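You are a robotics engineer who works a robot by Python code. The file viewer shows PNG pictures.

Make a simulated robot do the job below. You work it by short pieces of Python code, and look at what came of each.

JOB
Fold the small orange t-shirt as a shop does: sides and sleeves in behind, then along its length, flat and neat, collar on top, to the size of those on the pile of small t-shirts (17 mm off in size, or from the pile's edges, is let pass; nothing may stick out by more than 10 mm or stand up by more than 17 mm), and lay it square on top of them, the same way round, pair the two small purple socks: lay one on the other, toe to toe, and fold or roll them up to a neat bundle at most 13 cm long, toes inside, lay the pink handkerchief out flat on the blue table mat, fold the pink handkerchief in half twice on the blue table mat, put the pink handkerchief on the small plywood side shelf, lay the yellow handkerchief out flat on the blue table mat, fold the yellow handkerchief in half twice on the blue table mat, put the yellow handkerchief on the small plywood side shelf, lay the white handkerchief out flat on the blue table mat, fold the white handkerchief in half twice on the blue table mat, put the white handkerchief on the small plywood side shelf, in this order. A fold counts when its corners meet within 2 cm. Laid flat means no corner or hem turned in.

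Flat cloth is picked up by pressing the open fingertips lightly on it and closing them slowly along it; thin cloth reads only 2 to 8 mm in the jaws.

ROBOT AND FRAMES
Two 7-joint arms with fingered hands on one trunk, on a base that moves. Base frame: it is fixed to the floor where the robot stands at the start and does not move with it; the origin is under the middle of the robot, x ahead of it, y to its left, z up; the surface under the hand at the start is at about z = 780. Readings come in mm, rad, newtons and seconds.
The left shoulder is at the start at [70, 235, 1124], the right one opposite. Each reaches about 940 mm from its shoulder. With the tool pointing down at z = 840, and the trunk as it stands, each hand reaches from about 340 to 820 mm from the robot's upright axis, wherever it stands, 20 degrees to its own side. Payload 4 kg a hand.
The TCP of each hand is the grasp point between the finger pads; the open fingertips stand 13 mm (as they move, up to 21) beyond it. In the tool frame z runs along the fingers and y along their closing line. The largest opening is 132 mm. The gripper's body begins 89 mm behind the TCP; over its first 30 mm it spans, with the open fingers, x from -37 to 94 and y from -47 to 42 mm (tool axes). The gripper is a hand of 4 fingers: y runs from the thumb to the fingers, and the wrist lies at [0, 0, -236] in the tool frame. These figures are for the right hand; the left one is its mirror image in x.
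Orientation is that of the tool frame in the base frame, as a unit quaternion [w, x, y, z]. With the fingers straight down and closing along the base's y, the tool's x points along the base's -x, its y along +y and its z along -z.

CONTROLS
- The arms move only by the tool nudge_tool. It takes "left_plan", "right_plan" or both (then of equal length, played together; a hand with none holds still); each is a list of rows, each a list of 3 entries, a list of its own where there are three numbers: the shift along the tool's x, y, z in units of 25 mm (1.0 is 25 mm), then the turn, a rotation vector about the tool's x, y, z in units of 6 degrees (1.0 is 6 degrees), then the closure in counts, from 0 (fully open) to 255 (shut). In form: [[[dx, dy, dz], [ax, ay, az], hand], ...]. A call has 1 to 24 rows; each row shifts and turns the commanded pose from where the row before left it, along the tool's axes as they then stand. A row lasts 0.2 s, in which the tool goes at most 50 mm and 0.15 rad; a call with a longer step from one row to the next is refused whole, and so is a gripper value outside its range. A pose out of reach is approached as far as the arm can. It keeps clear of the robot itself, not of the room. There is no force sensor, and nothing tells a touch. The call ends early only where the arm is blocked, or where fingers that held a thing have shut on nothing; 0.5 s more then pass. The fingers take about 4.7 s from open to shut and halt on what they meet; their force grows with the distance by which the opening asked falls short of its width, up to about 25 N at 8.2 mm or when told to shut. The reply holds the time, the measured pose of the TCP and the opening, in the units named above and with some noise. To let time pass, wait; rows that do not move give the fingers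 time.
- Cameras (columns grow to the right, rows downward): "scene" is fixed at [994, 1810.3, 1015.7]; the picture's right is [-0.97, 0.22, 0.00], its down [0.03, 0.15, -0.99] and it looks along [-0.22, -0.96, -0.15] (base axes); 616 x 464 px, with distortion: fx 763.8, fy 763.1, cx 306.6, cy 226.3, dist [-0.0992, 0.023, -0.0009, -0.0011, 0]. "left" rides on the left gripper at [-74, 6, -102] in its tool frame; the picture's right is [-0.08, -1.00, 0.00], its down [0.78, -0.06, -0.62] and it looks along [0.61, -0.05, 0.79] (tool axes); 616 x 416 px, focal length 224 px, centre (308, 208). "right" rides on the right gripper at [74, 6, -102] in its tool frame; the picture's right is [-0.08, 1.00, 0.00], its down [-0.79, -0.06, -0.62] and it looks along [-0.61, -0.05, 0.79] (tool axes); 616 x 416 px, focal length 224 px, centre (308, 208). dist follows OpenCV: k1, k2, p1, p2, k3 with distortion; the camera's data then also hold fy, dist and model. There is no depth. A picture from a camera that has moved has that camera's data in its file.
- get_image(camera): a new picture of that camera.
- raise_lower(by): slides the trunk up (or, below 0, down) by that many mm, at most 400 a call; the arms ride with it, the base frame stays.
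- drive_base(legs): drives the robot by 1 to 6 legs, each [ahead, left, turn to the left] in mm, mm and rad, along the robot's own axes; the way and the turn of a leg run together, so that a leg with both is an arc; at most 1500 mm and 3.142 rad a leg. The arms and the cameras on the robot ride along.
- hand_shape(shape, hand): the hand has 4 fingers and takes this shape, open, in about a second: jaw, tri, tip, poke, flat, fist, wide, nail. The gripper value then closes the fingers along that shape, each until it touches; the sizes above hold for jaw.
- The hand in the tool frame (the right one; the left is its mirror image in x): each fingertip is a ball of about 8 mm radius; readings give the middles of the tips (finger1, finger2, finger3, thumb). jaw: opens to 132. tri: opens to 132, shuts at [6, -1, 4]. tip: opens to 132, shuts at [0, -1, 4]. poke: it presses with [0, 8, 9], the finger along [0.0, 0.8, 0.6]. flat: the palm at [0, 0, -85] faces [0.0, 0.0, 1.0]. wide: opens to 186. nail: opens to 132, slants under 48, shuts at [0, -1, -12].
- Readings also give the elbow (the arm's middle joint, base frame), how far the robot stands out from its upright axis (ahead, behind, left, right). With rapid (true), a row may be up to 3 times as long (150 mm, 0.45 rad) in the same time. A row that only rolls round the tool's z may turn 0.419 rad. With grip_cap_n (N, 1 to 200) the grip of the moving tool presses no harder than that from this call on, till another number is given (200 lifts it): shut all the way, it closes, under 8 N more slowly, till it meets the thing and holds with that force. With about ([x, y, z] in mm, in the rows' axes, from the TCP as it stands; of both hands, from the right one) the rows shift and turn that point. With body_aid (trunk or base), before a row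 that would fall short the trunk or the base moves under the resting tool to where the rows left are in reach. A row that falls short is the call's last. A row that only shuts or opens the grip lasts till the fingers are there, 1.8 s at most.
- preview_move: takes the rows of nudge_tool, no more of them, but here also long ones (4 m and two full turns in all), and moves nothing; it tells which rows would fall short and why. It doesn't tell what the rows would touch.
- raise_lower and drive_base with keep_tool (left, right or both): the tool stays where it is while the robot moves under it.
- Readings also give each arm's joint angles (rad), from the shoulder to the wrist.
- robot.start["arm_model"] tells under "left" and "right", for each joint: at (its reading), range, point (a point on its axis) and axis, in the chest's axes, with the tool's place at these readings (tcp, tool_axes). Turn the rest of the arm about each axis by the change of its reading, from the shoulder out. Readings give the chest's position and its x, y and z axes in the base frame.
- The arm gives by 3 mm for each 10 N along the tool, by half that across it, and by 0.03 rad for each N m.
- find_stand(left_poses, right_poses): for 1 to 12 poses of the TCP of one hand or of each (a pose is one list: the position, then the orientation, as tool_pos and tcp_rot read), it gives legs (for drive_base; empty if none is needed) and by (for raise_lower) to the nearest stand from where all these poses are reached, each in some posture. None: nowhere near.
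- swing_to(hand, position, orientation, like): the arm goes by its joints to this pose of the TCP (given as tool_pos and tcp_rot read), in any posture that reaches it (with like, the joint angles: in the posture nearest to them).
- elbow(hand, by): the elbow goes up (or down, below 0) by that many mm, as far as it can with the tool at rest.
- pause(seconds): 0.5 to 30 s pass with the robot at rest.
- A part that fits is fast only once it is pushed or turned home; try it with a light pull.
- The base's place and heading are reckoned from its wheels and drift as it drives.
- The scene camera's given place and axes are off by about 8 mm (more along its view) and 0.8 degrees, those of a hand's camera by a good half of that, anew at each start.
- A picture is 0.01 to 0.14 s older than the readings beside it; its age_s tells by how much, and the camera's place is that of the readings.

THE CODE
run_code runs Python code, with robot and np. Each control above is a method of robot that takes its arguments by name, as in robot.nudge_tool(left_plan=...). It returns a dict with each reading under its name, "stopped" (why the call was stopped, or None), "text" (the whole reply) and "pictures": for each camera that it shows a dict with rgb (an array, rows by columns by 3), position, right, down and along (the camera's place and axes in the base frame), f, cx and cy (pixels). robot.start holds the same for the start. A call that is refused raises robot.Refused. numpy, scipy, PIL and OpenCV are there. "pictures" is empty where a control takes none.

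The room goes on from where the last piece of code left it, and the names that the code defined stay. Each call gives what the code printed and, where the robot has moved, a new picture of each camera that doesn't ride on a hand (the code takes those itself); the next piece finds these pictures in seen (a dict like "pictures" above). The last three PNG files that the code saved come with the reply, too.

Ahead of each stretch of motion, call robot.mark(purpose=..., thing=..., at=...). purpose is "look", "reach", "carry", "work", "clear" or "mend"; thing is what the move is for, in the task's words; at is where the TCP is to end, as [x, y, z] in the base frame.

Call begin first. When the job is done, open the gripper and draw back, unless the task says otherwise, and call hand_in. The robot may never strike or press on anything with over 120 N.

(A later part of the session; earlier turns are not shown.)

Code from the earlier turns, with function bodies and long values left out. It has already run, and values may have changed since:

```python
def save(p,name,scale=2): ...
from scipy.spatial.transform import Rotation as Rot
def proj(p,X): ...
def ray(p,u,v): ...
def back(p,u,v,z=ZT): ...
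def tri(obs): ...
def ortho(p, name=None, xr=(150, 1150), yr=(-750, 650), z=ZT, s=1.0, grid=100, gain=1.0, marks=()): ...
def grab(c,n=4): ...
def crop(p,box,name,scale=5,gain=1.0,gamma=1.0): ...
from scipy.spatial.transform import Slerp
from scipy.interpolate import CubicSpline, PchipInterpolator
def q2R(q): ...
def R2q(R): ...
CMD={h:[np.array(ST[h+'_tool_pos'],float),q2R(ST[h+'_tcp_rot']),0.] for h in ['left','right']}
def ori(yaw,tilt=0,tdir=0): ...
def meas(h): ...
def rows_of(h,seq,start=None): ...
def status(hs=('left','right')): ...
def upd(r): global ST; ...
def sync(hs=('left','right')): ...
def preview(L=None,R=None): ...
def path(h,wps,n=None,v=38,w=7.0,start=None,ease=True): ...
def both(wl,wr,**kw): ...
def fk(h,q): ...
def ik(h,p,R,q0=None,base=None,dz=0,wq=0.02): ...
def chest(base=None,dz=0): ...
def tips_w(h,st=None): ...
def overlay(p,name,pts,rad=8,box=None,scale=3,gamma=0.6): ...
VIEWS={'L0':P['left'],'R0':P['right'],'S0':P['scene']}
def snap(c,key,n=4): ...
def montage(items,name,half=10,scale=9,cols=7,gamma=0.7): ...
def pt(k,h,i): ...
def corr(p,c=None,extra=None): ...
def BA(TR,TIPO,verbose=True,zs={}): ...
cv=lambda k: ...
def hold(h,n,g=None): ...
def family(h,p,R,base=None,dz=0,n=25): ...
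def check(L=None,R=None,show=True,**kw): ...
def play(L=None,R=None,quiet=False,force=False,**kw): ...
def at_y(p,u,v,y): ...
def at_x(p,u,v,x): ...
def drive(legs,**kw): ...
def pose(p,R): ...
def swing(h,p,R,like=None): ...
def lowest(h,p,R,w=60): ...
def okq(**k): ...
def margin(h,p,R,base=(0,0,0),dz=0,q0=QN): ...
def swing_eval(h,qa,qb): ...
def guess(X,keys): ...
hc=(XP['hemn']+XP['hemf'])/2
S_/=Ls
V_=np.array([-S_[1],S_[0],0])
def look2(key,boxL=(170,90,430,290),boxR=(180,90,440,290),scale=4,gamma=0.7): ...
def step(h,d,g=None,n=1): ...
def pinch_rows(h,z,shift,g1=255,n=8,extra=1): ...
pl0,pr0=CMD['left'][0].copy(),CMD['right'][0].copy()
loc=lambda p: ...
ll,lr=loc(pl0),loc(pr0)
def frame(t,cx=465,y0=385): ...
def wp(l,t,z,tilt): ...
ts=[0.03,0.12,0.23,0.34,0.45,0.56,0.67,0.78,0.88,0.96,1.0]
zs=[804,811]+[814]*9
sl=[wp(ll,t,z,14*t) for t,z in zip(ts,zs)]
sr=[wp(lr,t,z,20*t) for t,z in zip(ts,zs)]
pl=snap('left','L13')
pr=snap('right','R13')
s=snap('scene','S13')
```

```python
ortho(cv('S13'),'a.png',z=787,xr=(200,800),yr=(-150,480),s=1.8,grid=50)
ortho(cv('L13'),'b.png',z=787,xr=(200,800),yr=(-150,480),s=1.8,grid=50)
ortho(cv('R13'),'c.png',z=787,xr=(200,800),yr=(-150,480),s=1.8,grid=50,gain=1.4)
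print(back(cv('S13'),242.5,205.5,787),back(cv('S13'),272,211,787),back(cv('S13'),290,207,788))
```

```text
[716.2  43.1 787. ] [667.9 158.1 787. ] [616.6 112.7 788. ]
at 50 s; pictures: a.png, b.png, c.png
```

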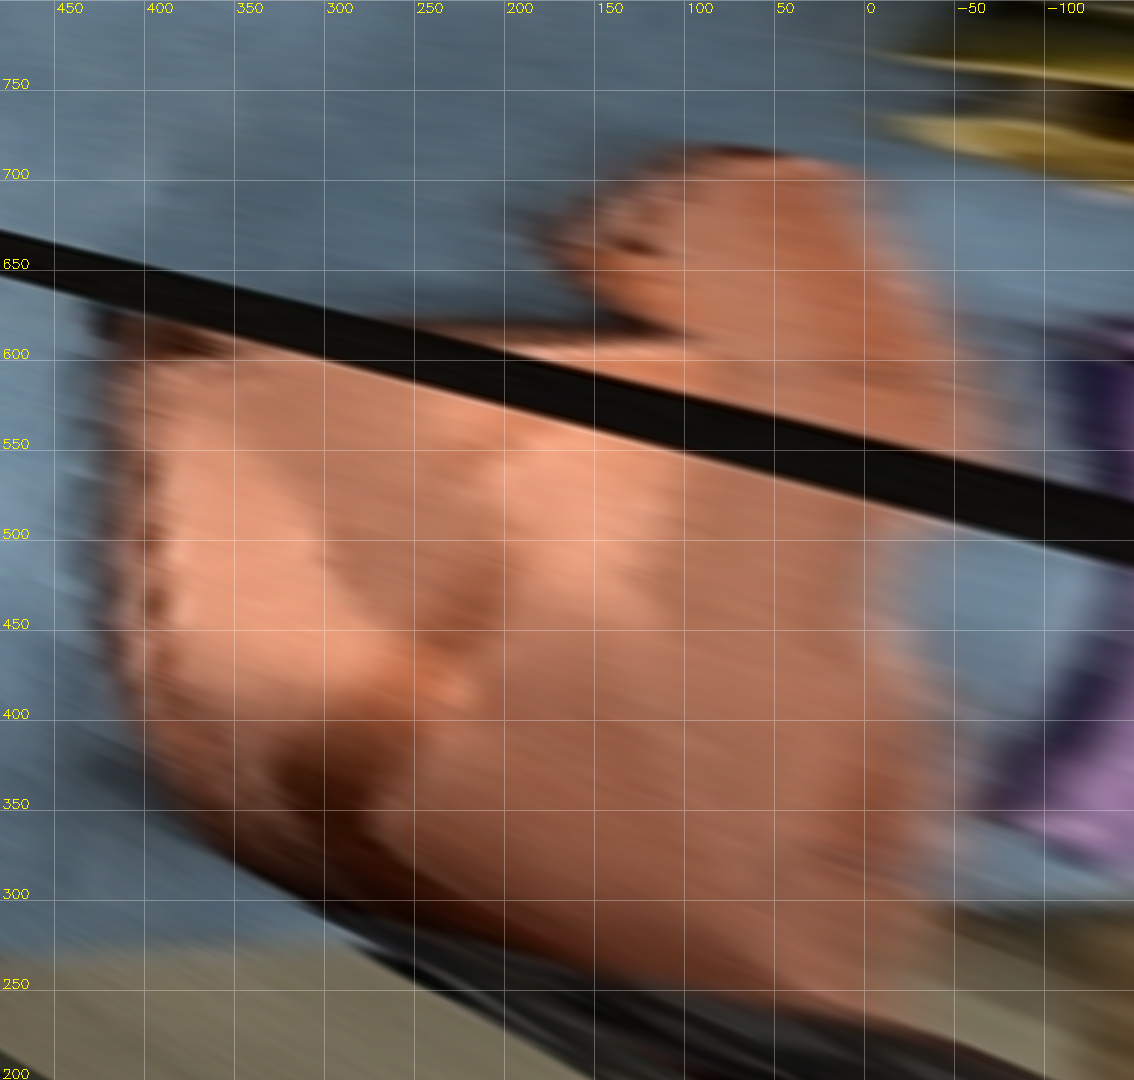

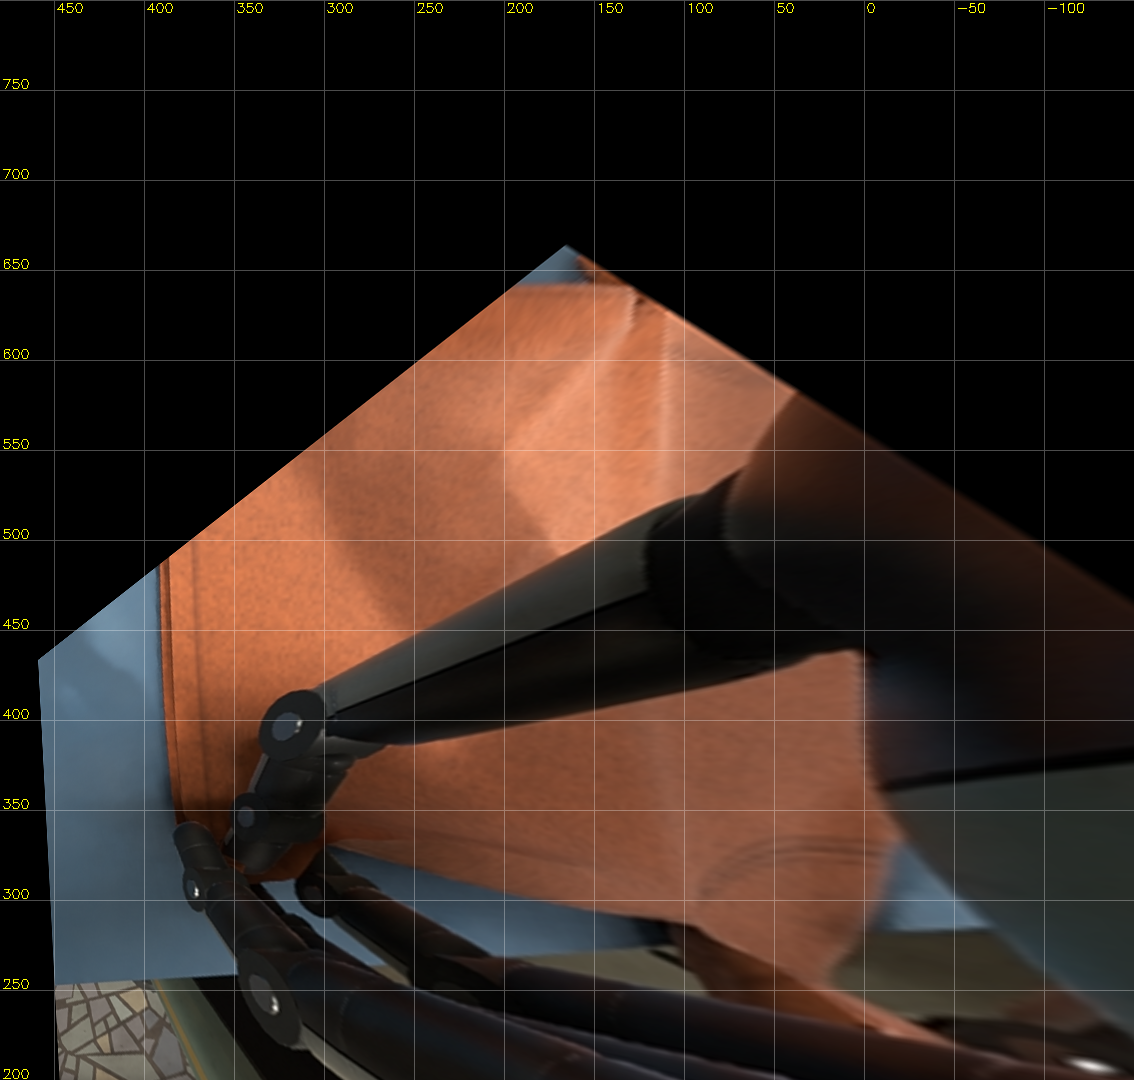

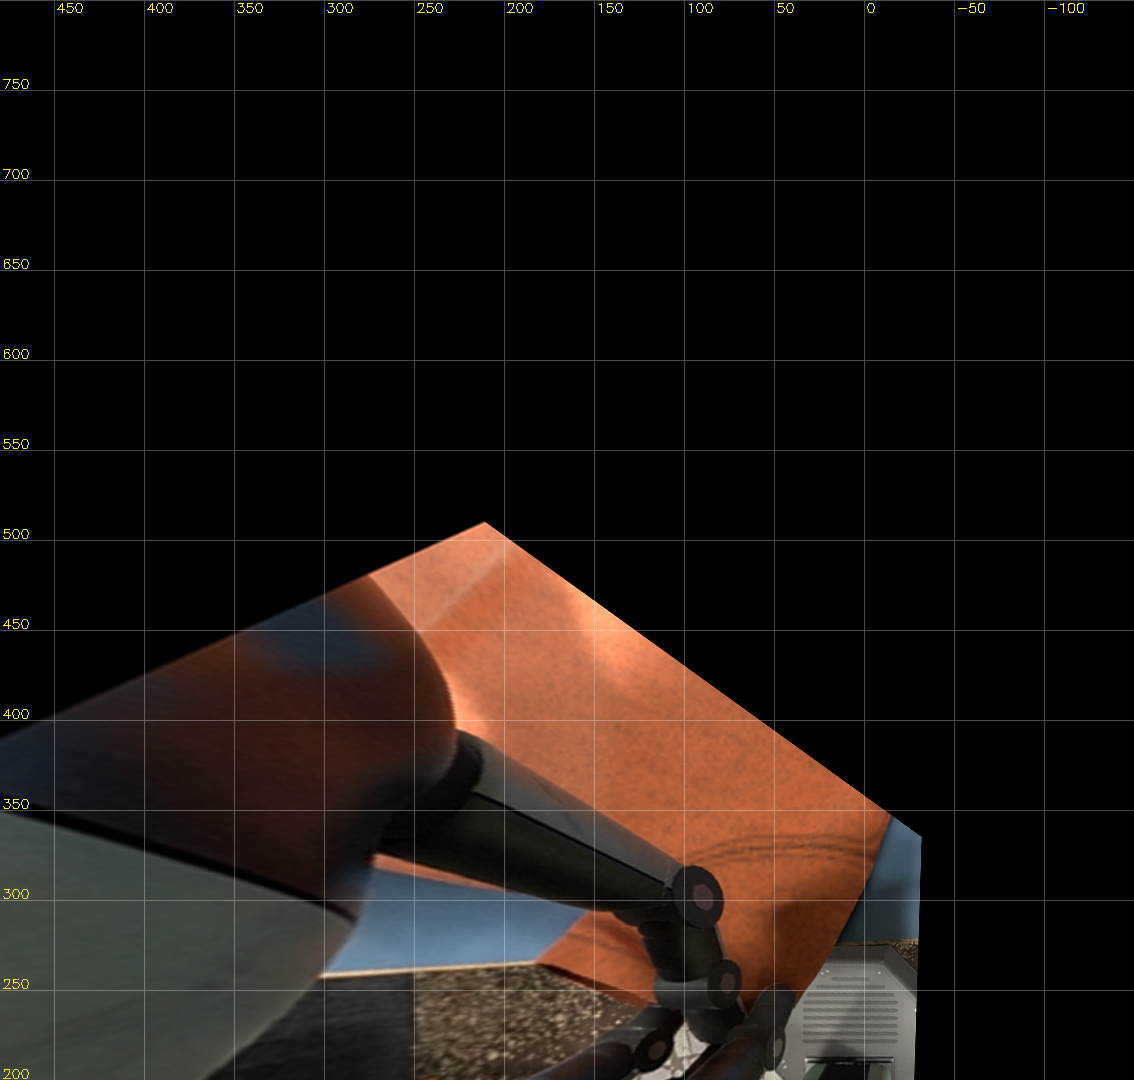

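```python
yl,yr=CMD['left'][0][1],CMD['right'][0][1]
T=lambda t:ori(180,t,180)
wl=[([349,yl,825],T(12),255),([376,yl,834],T(15),255),([400,yl,828],T(24),255),([415,yl,813],T(30),255)]
wr=[([290,yr,872],T(14),255),([375,yr,914],T(15),255),([462,yr,882],T(24),255),([522,yr,818],T(30),255)]
def synced(h,wps,n,start=None):
    s0=start or CMD[h]; pts=np.array([s0[0]]+[w[0] for w in wps],float); Rs=Rot.concatenate([s0[1]]+[w[1] for w in wps]); K=np.arange(len(pts)); gs=[s0[2]]+[w[2] for w in wps]
    f=CubicSpline(K,pts,bc_type='natural'); sl=Slerp(K,Rs)
    wt=np.ones(n); wt[0]=0.5; wt[-1]=0.35; wt[-2]=0.7; t=np.cumsum(wt)/wt.sum()*K[-1]; t[-1]=K[-1]
    return [(f(x),sl([x])[0],gs[max(1,int(np.ceil(x-1e-9)))]) for x in t]
sl=synced('left',wl,20); sr=synced('right',wr,20)
robot.mark(purpose='work',thing='small orange t-shirt',at=[415,yl,813])
play(L=sl,R=sr)
pl=snap('left','L14'); pr=snap('right','R14'); save(pl,'l.png'); save(pr,'r.png'); s=snap('scene','S14'); crop(s,(230,150,480,250),'s.png',6,gamma=0.8)
```

```text
left pos [416.5 363.9 812.5] err [ 1.5 -0.  -0.5] rot err deg [-0.1 -0.3 -0.1] w 0.0 g 255 
   q [1.986, 0.632, -2.286, 1.785, -1.34, 0.667, -0.606] elbow [347.0, 524.2, 1225.0] 
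   tips [[-22.6, -5.9, 0.7], [0.7, 16.1, 6.5], [23.0, -4.6, 0.1], [0.2, 0.6, -1.1]]
right pos [521.7  57.2 817.9] err [-0.3 -0.3 -0.1] rot err deg [-0.1  0.2  0.2] w 0.0 g 255 
   q [1.881, -0.094, -2.388, 1.089, -1.244, 1.114, -0.567] elbow [402.8, -79.0, 1208.0] 
   tips [[23.2, -8.3, 0.1], [0.1, 15.3, 7.1], [-24.0, -7.3, -0.1], [-0.3, 2.5, -0.8]]
t 54.8 base [-3.0, 103.0, 0.004] chest [14.8, 104.1, 1126.0] stopped None
at 56 s; pictures: scene, l.png, r.png, s.png
```

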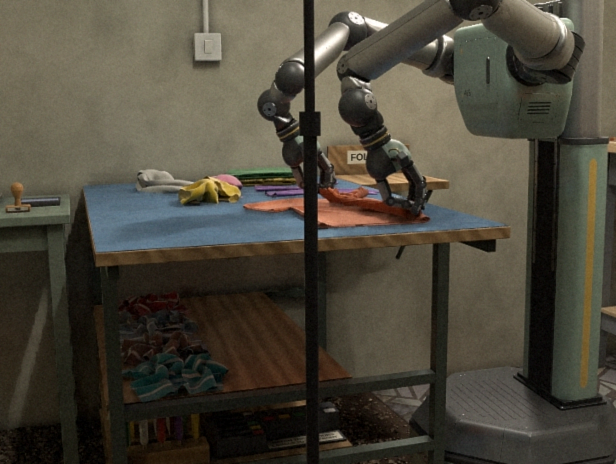

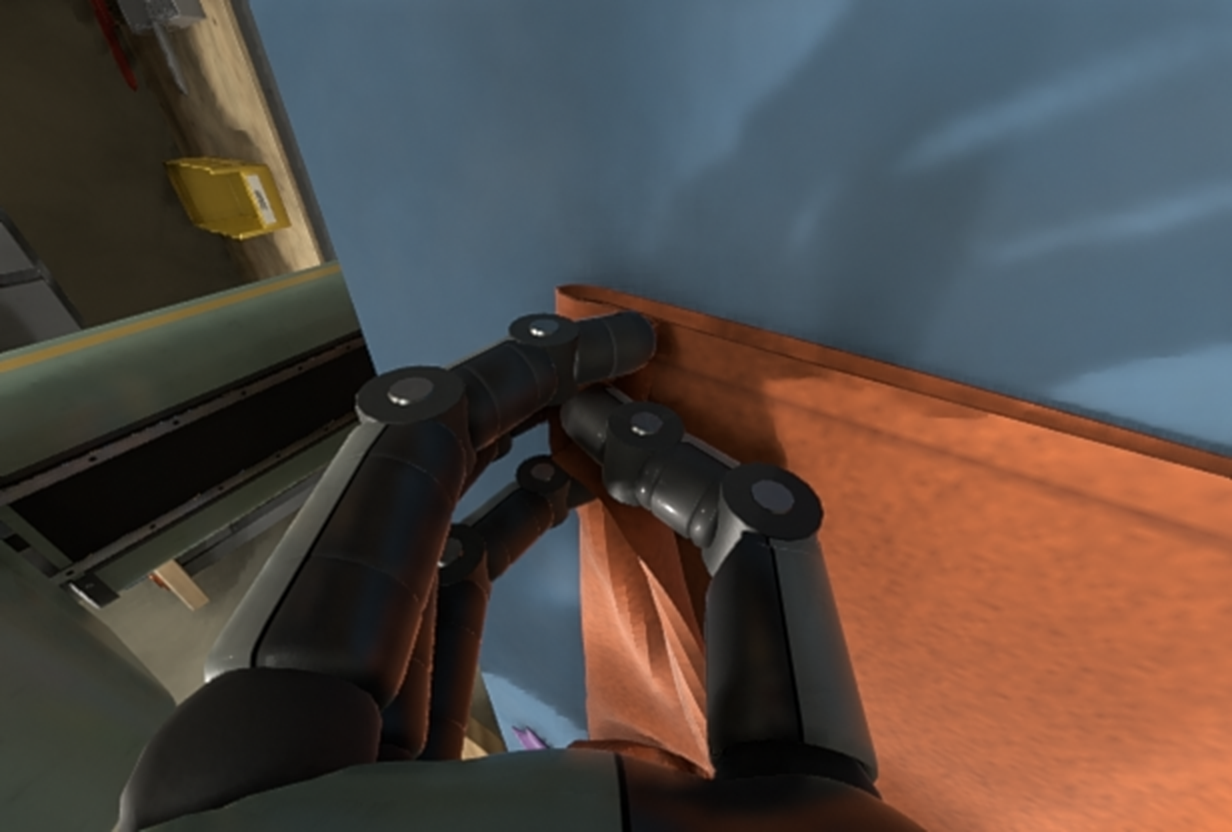

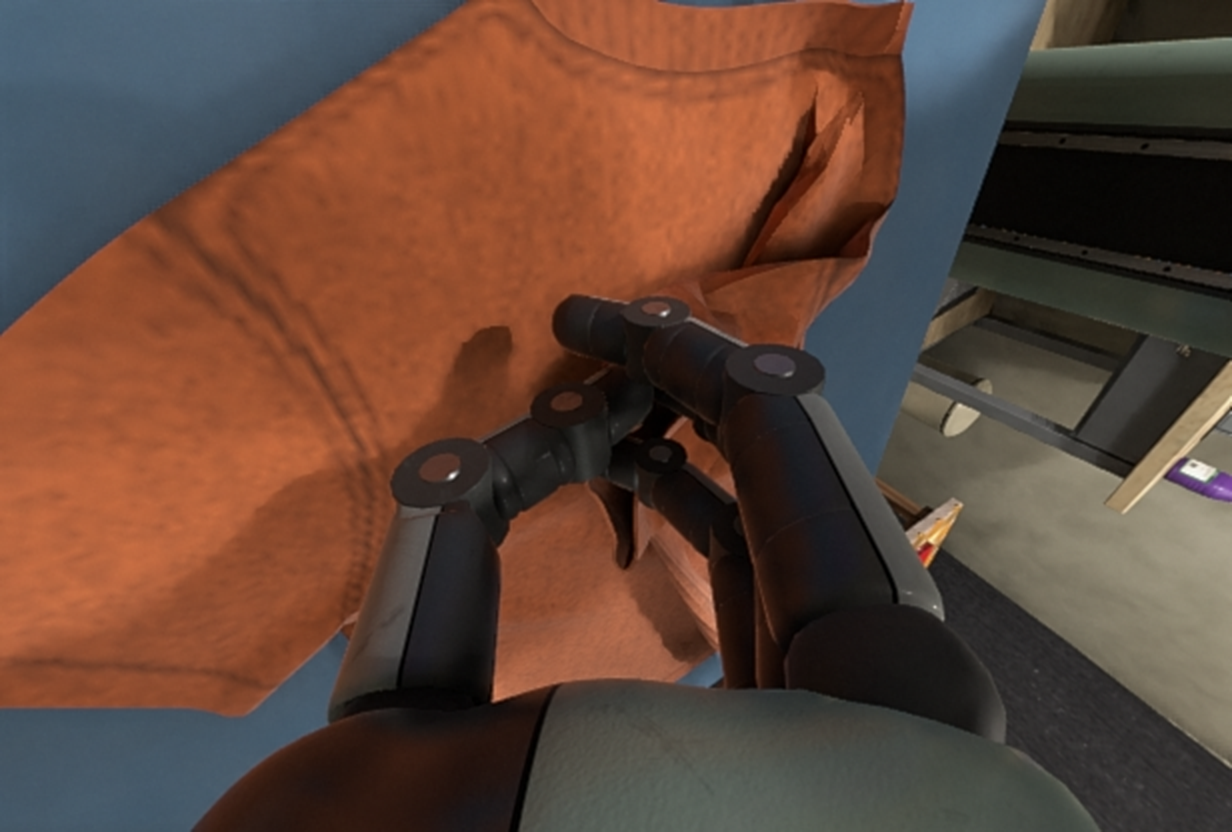

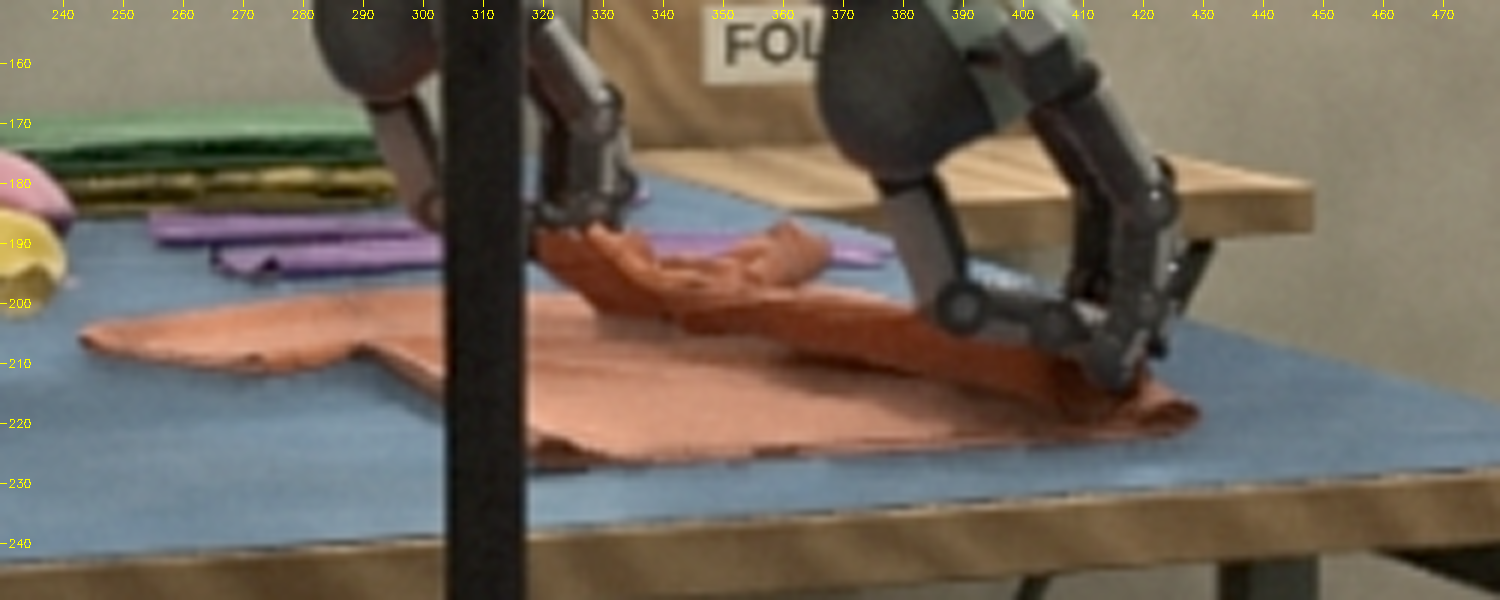

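```python
ortho(cv('L14'),'b.png',z=792,xr=(280,700),yr=(-130,450),s=2.2,grid=50)
ortho(cv('R14'),'c.png',z=792,xr=(280,700),yr=(-130,250),s=3,grid=50,gain=1.2)
crop(VIEWS['R14'],(300,0,480,200),'a.png',6,gamma=0.7)
print(tri([(cv('S14'),429,218),(cv('L14'),278,146)]))
```

```text
(array([386.1, 384.6, 790.5]), [array([ 0.3, -0.1]), array([0.9, 0.3])])
at 56 s; pictures: b.png, c.png, a.png
```

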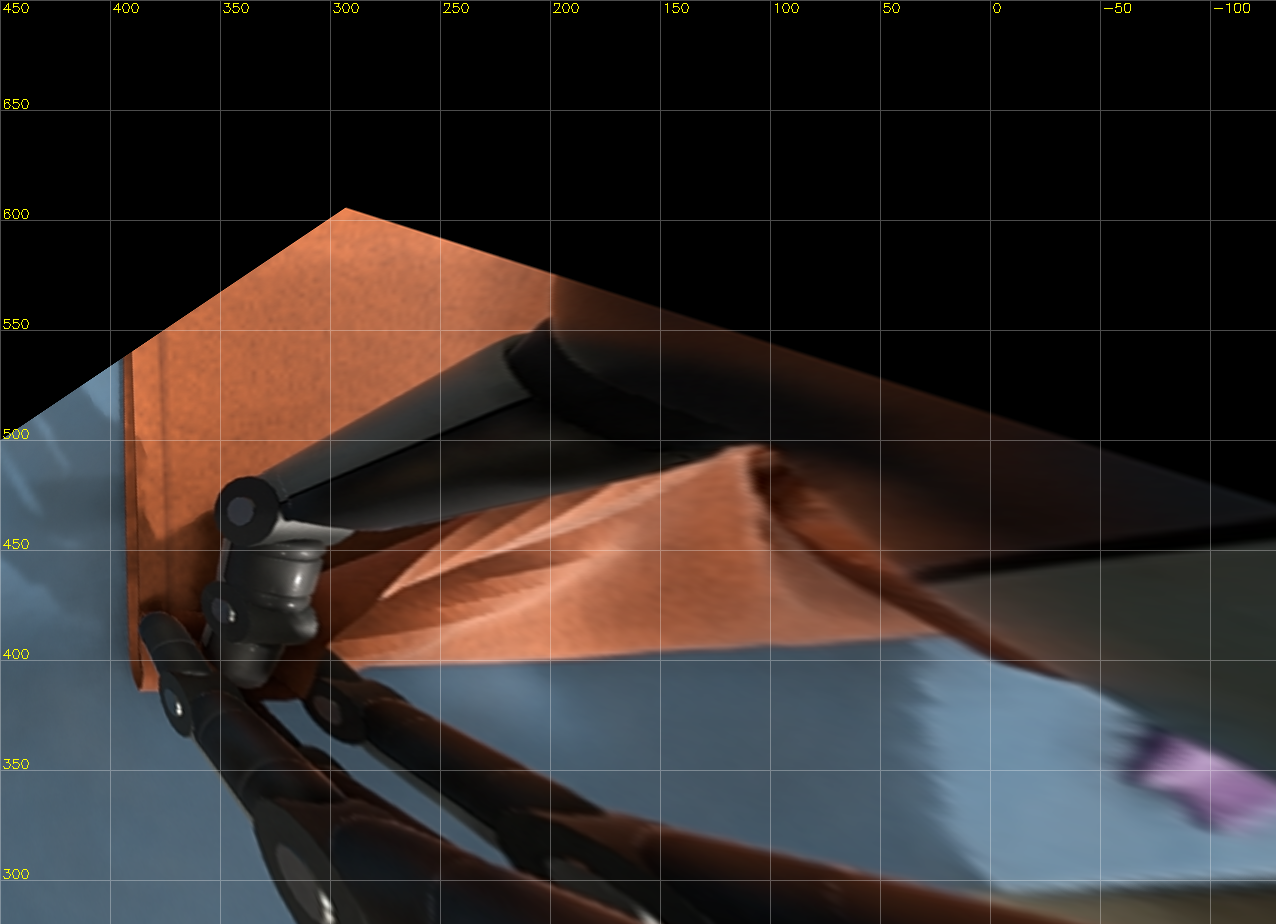

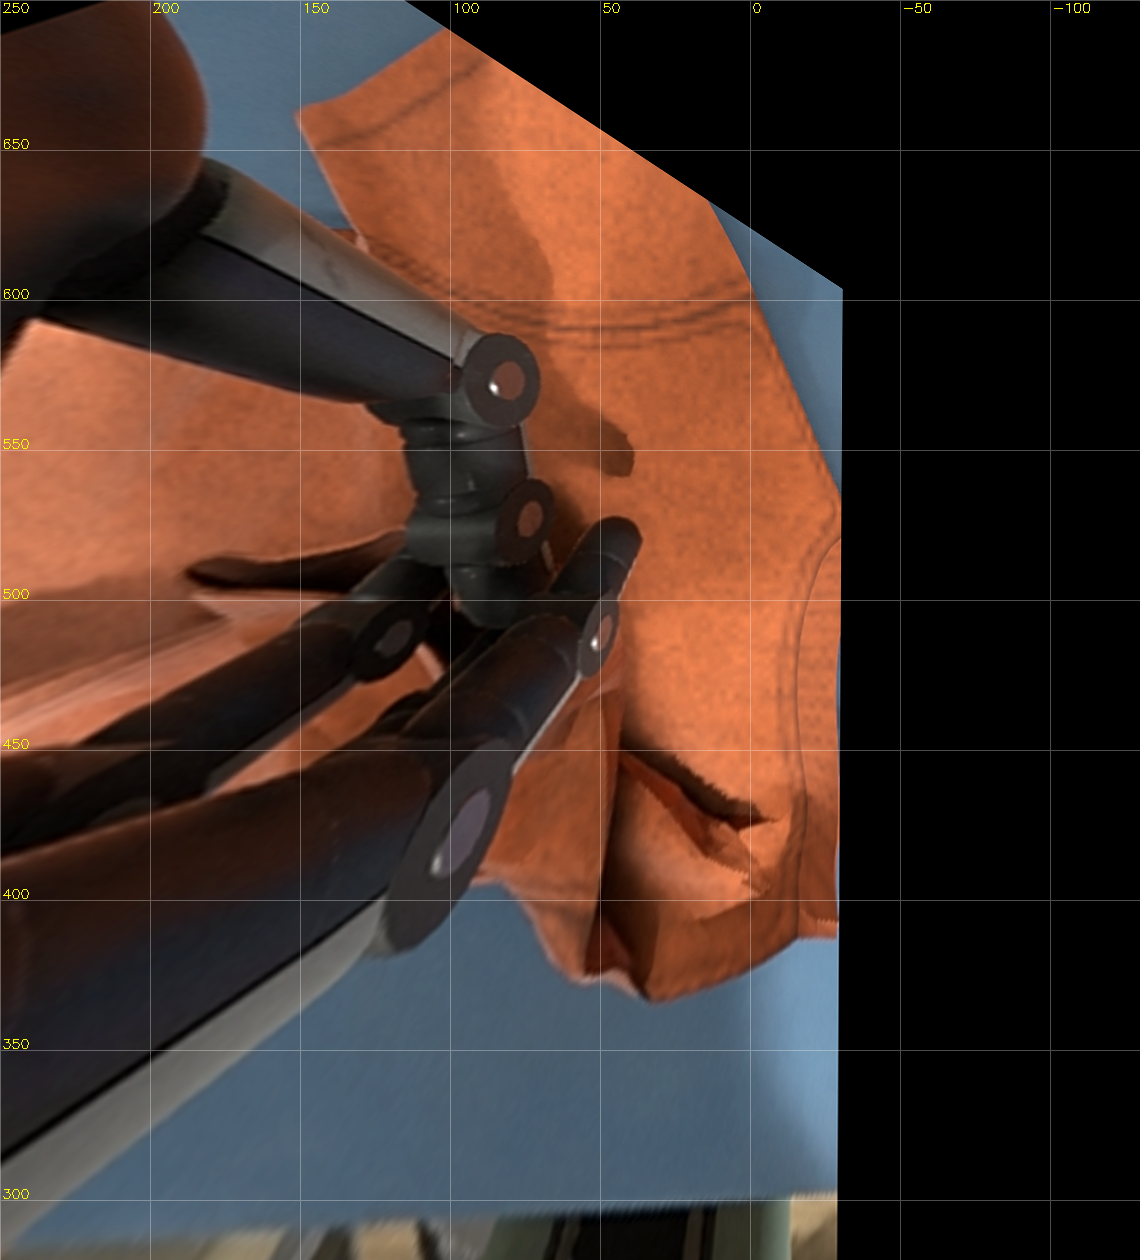

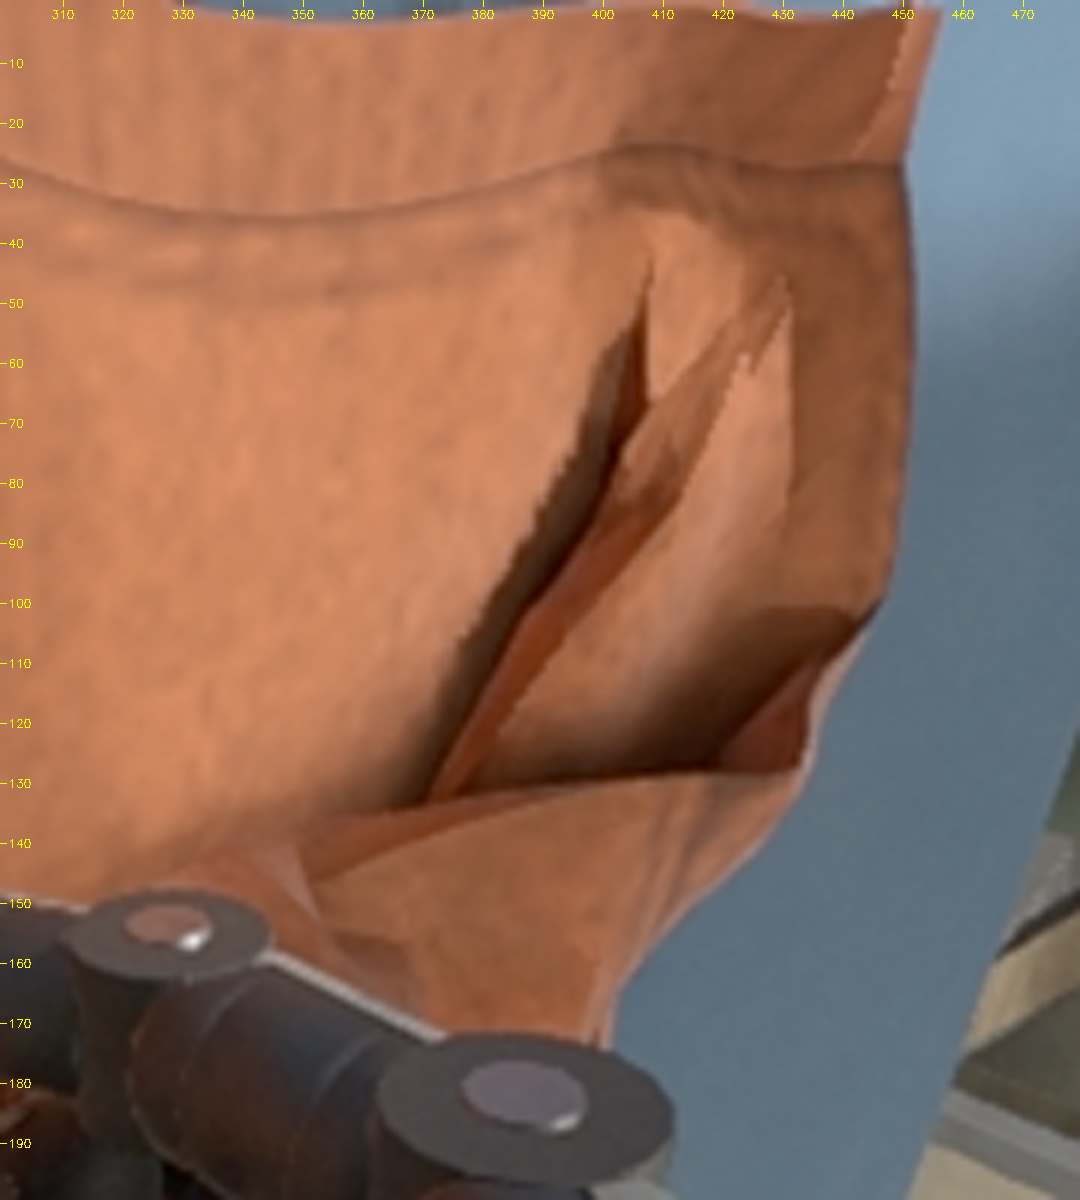

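```python
robot.mark(purpose='mend',thing='small orange t-shirt',at=[333,yl,812])
xs=np.array([514,500,482,462,442,422,402,382,362,342,322,302,284,268,255,246,241,239])
zr=np.interp(xs,[239,260,300,345,385,430,480,522],[812,842,885,915,922,895,852,818])
yrr=np.interp(xs,[239,380,522],[42,44,yr])
xl=np.clip(xs,331,415); zl=np.interp(xl,[331,352,380,400,415],[812,826,830,822,813])
tl=np.interp(xs,[239,330,420,522],[14,12,15,30]); tr=np.interp(xs,[239,330,420,522],[20,12,15,30])
sl=[(np.array([a,yl,b]),T(t),255) for a,b,t in zip(xl,zl,tl)]; sr=[(np.array([a,y_,b]),T(t),255) for a,y_,b,t in zip(xs,yrr,zr,tr)]
play(L=sl,R=sr)
pl=snap('left','L15'); pr=snap('right','R15'); save(pl,'l.png'); save(pr,'r.png'); s=snap('scene','S15'); crop(s,(230,150,480,250),'s.png',6,gamma=0.8)
```

```text
left pos [331.  363.9 811.8] err [ 0.  -0.  -0.2] rot err deg [-0.  -0.4 -0.3] w 0.0 g 255 
   q [2.128, 0.929, -2.258, 2.372, -1.241, 0.286, -0.241] elbow [273.1, 601.9, 1225.9] 
   tips [[-22.6, -5.9, 0.7], [0.7, 16.1, 6.5], [23.4, -3.9, 0.0], [0.2, 0.6, -1.1]]
right pos [238.8  41.8 811. ] err [-0.2 -0.2 -1. ] rot err deg [ 0.2  0.2 -0. ] w 0.0 g 255 
   q [1.843, 0.349, -1.883, 2.403, -1.084, 0.319, 0.471] elbow [395.1, -224.0, 1205.0] 
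   tips [[23.2, -8.3, 0.1], [0.1, 15.3, 7.1], [-22.6, -9.0, -1.7], [-0.8, 1.9, -1.7]]
t 59.6 base [-3.0, 103.0, 0.004] chest [13.7, 103.6, 1124.3] stopped None
at 66 s; pictures: scene, l.png, r.png, s.png
```

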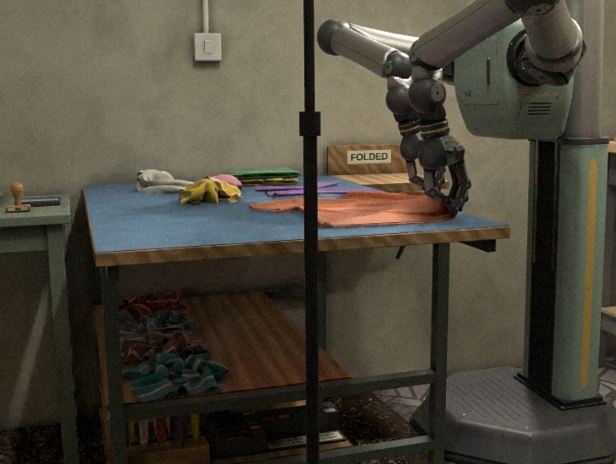

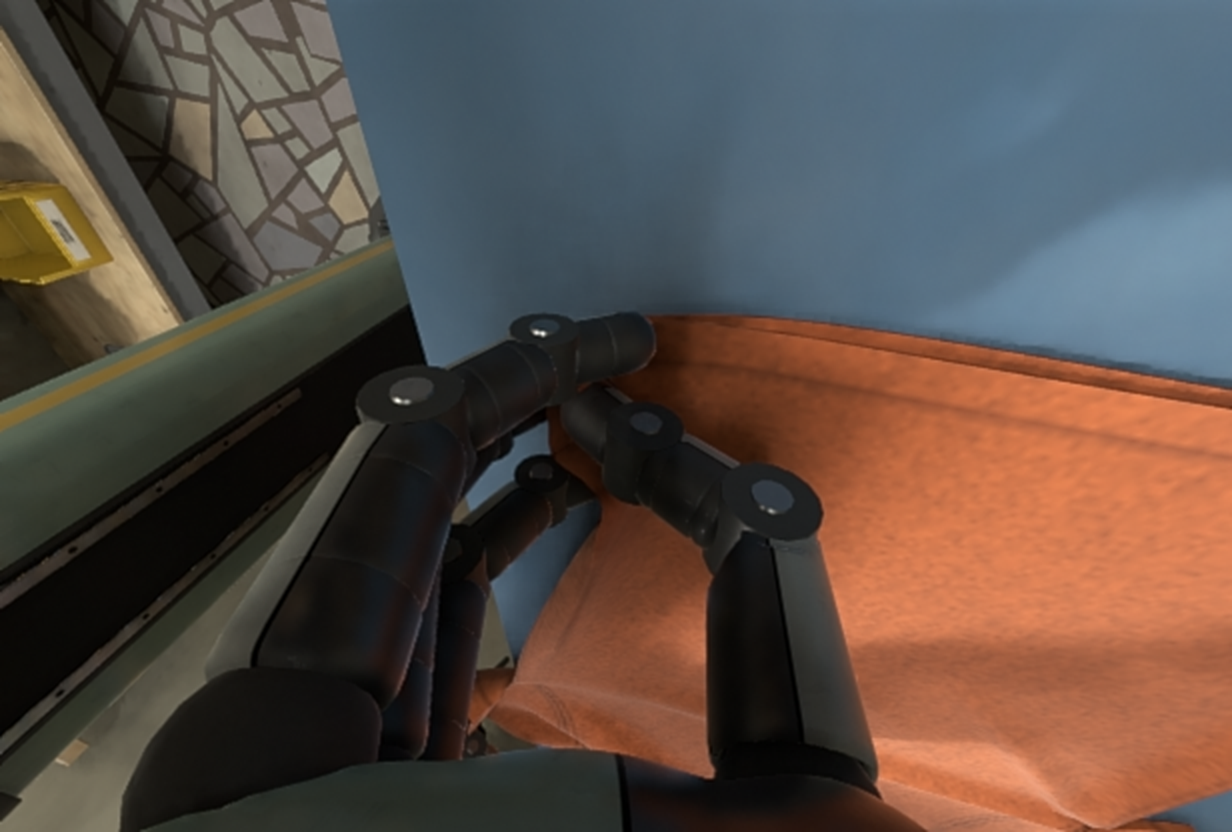

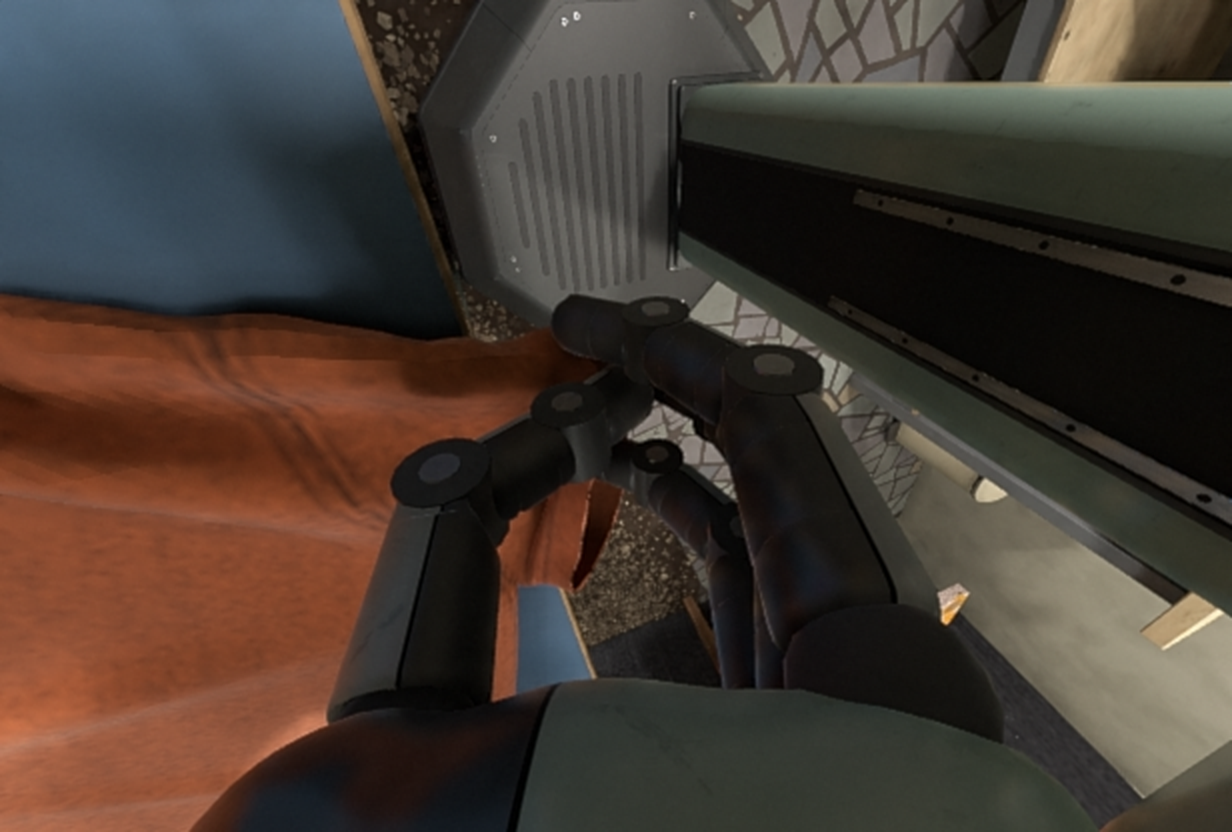

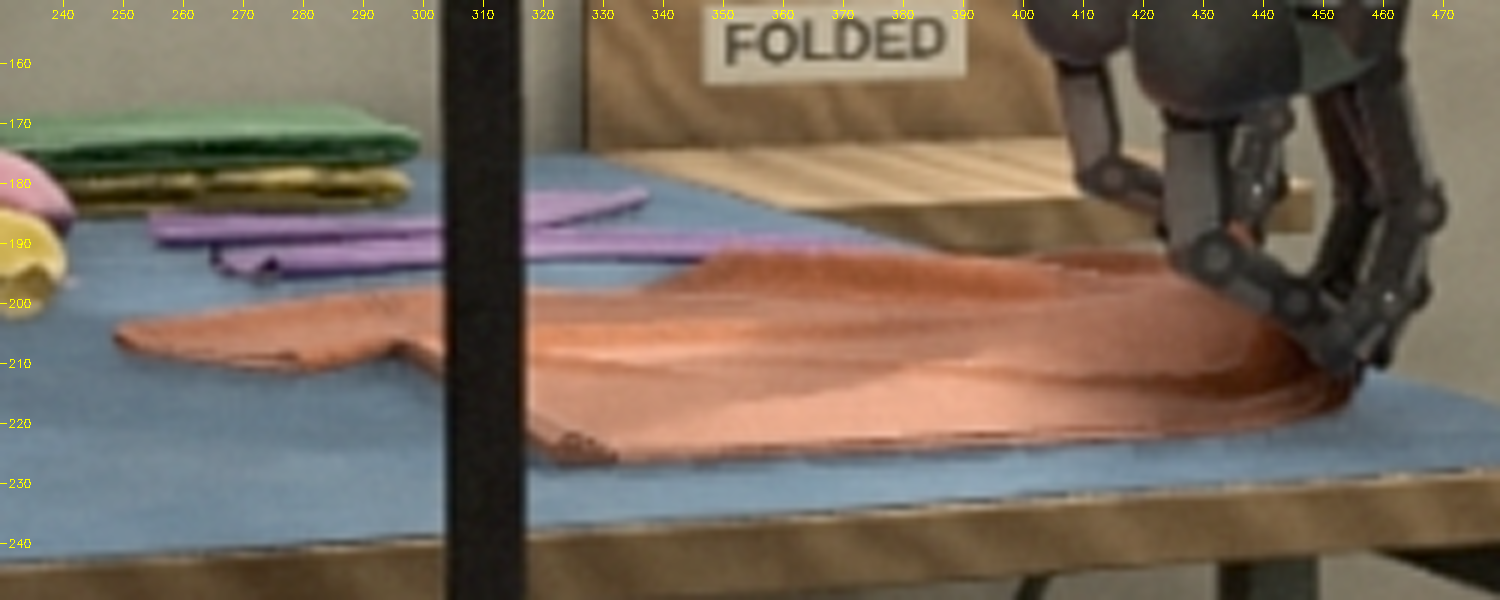

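```python
robot.mark(purpose='mend',thing='small orange t-shirt',at=[300,10,870])
p0,R0,_=CMD['right']
sr=[(p0,R0,190)]+path('right',[(p0+[8,0,40],ori(185,18,180),175),([310,10,885],ori(255,5,180),175)],v=25)
play(R=sr)
pr=snap('right','R16'); save(pr,'r.png'); s=snap('scene','S16'); crop(s,(230,150,480,250),'s.png',6,gamma=0.8)
ortho(cv('R16'),'c.png',z=790,xr=(220,600),yr=(-130,250),s=3,grid=50,gain=1.3)
```

```text
right pos [309.3  10.1 885. ] err [-0.7  0.1 -0. ] rot err deg [-0.   0.1 -0.2] w 40.9 g 175 
   q [2.143, 0.473, -1.84, 2.478, -1.134, 0.38, -0.866] elbow [344.9, -264.0, 1292.0] 
   tips [[23.3, 28.8, 5.5], [-0.1, 28.7, 5.3], [-22.8, 28.7, 5.5], [0.1, -30.3, 3.7]]
t 71.2 base [-3.0, 103.0, 0.004] chest [13.3, 103.7, 1125.3] stopped None
at 71 s; pictures: scene, r.png, s.png, c.png
```

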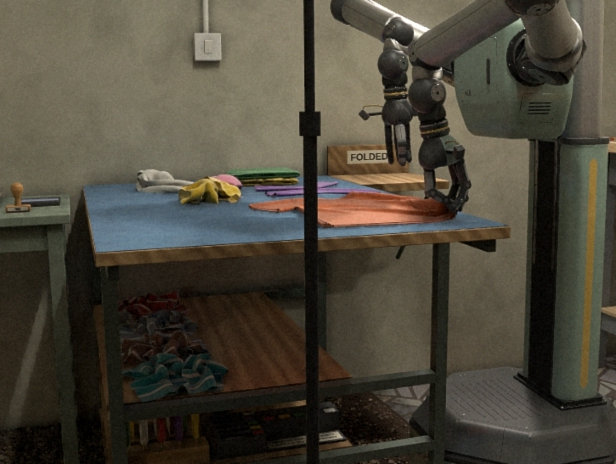

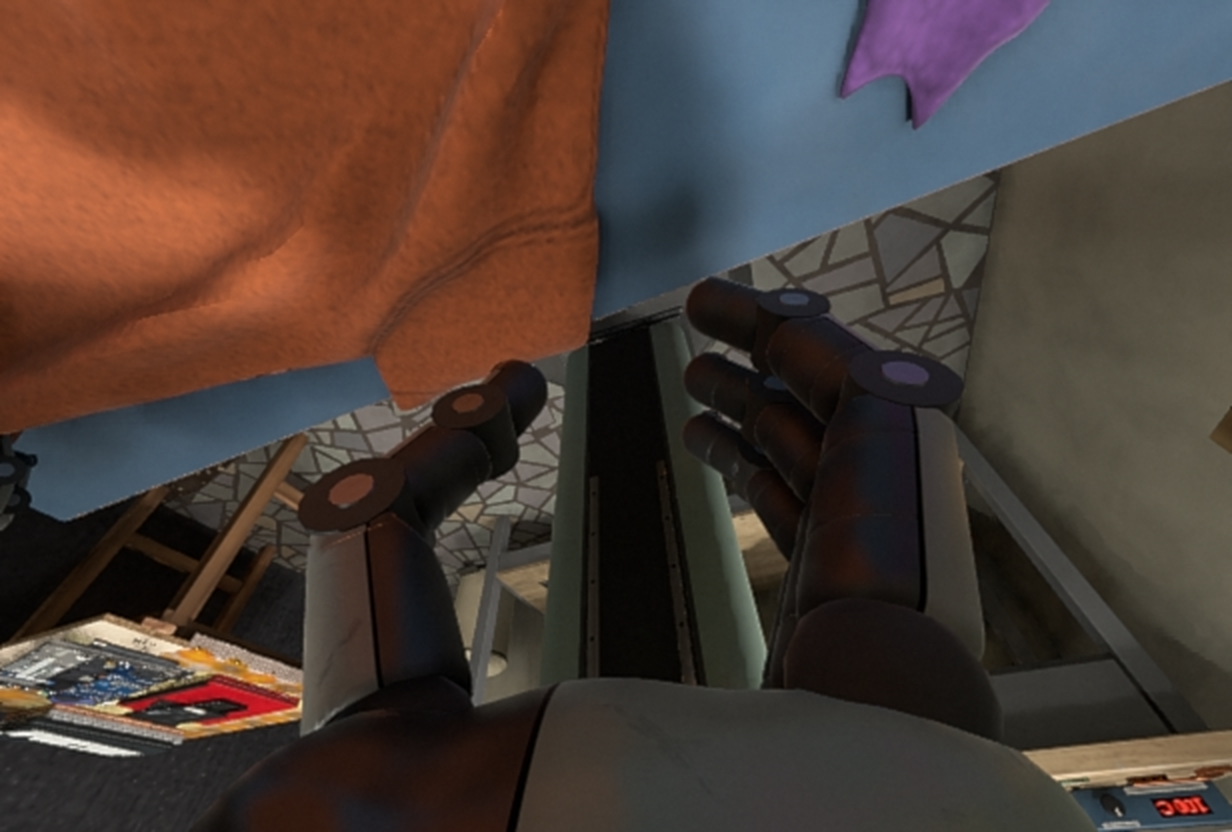

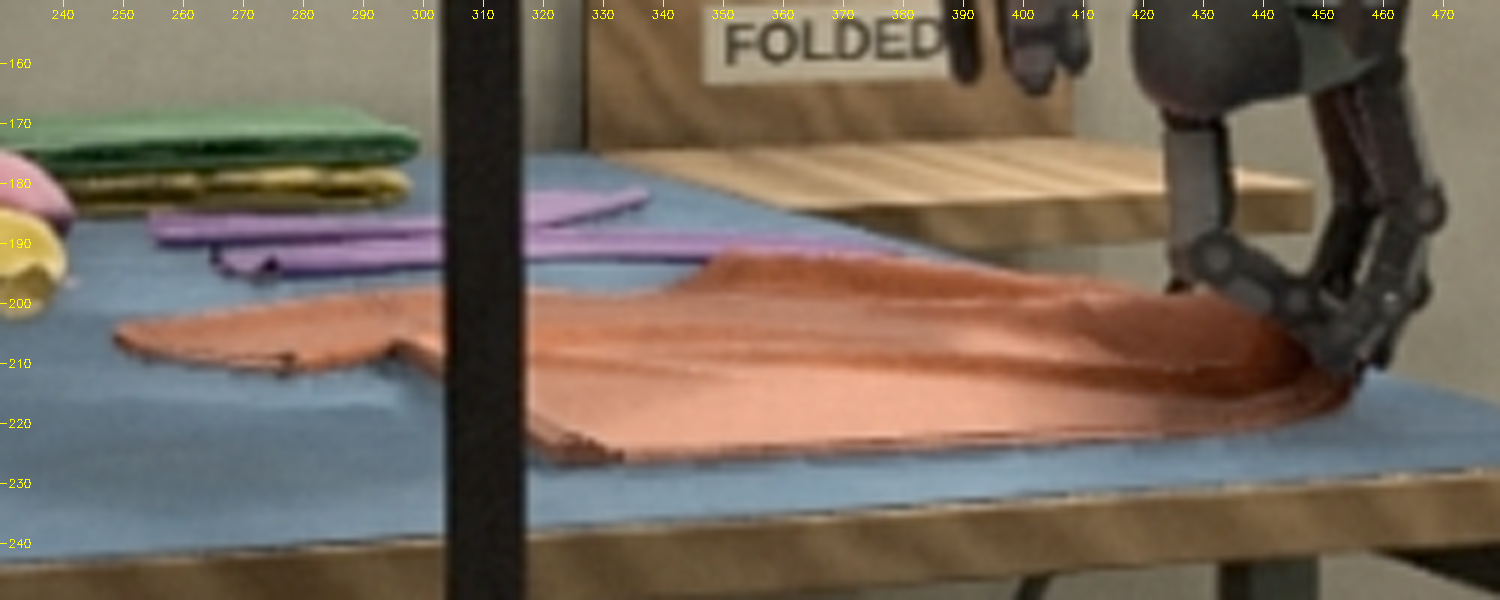

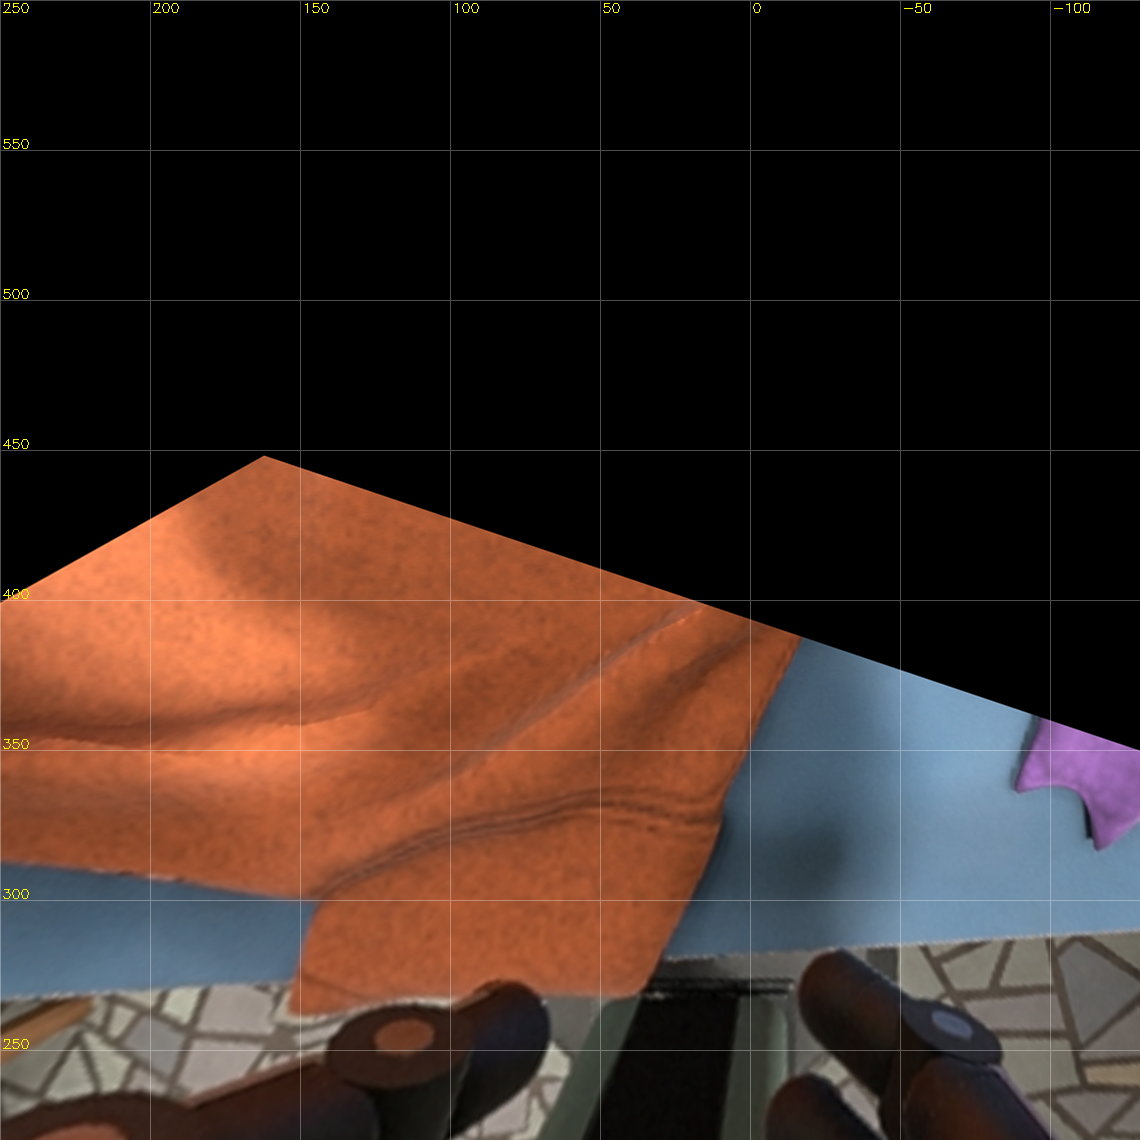

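```python
robot.mark(purpose='reach',thing='small orange t-shirt',at=[301,37,796])
Rs=ori(268)
g=np.array([301,37,796.5])
seq=path('right',[(g+[0,0,28],Rs,192),(g,Rs,192)],n=7)
play(R=seq)
pr=snap('right','R17'); crop(pr,(180,90,440,290),'l.png',4,gamma=0.6)
play(R=pinch_rows('right',796,[0,4,0],n=7))
pr=snap('right','R18'); crop(pr,(180,90,440,290),'r.png',4,gamma=0.6)
```

```text
right pos [300.1  37.3 797.6] err [-0.9  0.3  1.1] rot err deg [0.  0.1 0.2] w 32.5 g 192 
   q [1.955, 0.255, -1.97, 2.461, -1.105, 0.005, -0.976] elbow [391.0, -193.0, 1241.9] 
   tips [[23.3, 24.3, 5.3], [0.4, 24.0, 5.0], [-23.5, 22.3, 5.3], [-0.6, -24.5, 3.2]]
t 73.0 base [-3.0, 103.0, 0.004] chest [12.9, 104.1, 1125.4] stopped None
right pos [300.8  41.8 797.1] err [-0.2  0.8  1.1] rot err deg [-0.2  0.1  0.1] w 1.0 g 255.0 
   q [1.951, 0.239, -1.965, 2.45, -1.107, 0.009, -0.967] elbow [392.9, -186.9, 1240.9] 
   tips [[22.2, -0.9, 0.4], [-0.3, 11.3, 4.9], [-22.3, -2.9, -0.2], [0.3, 1.7, -1.0]]
t 75.6 base [-3.0, 103.0, 0.004] chest [13.2, 104.1, 1125.3] stopped None
at 78 s; pictures: scene, l.png, r.png
```

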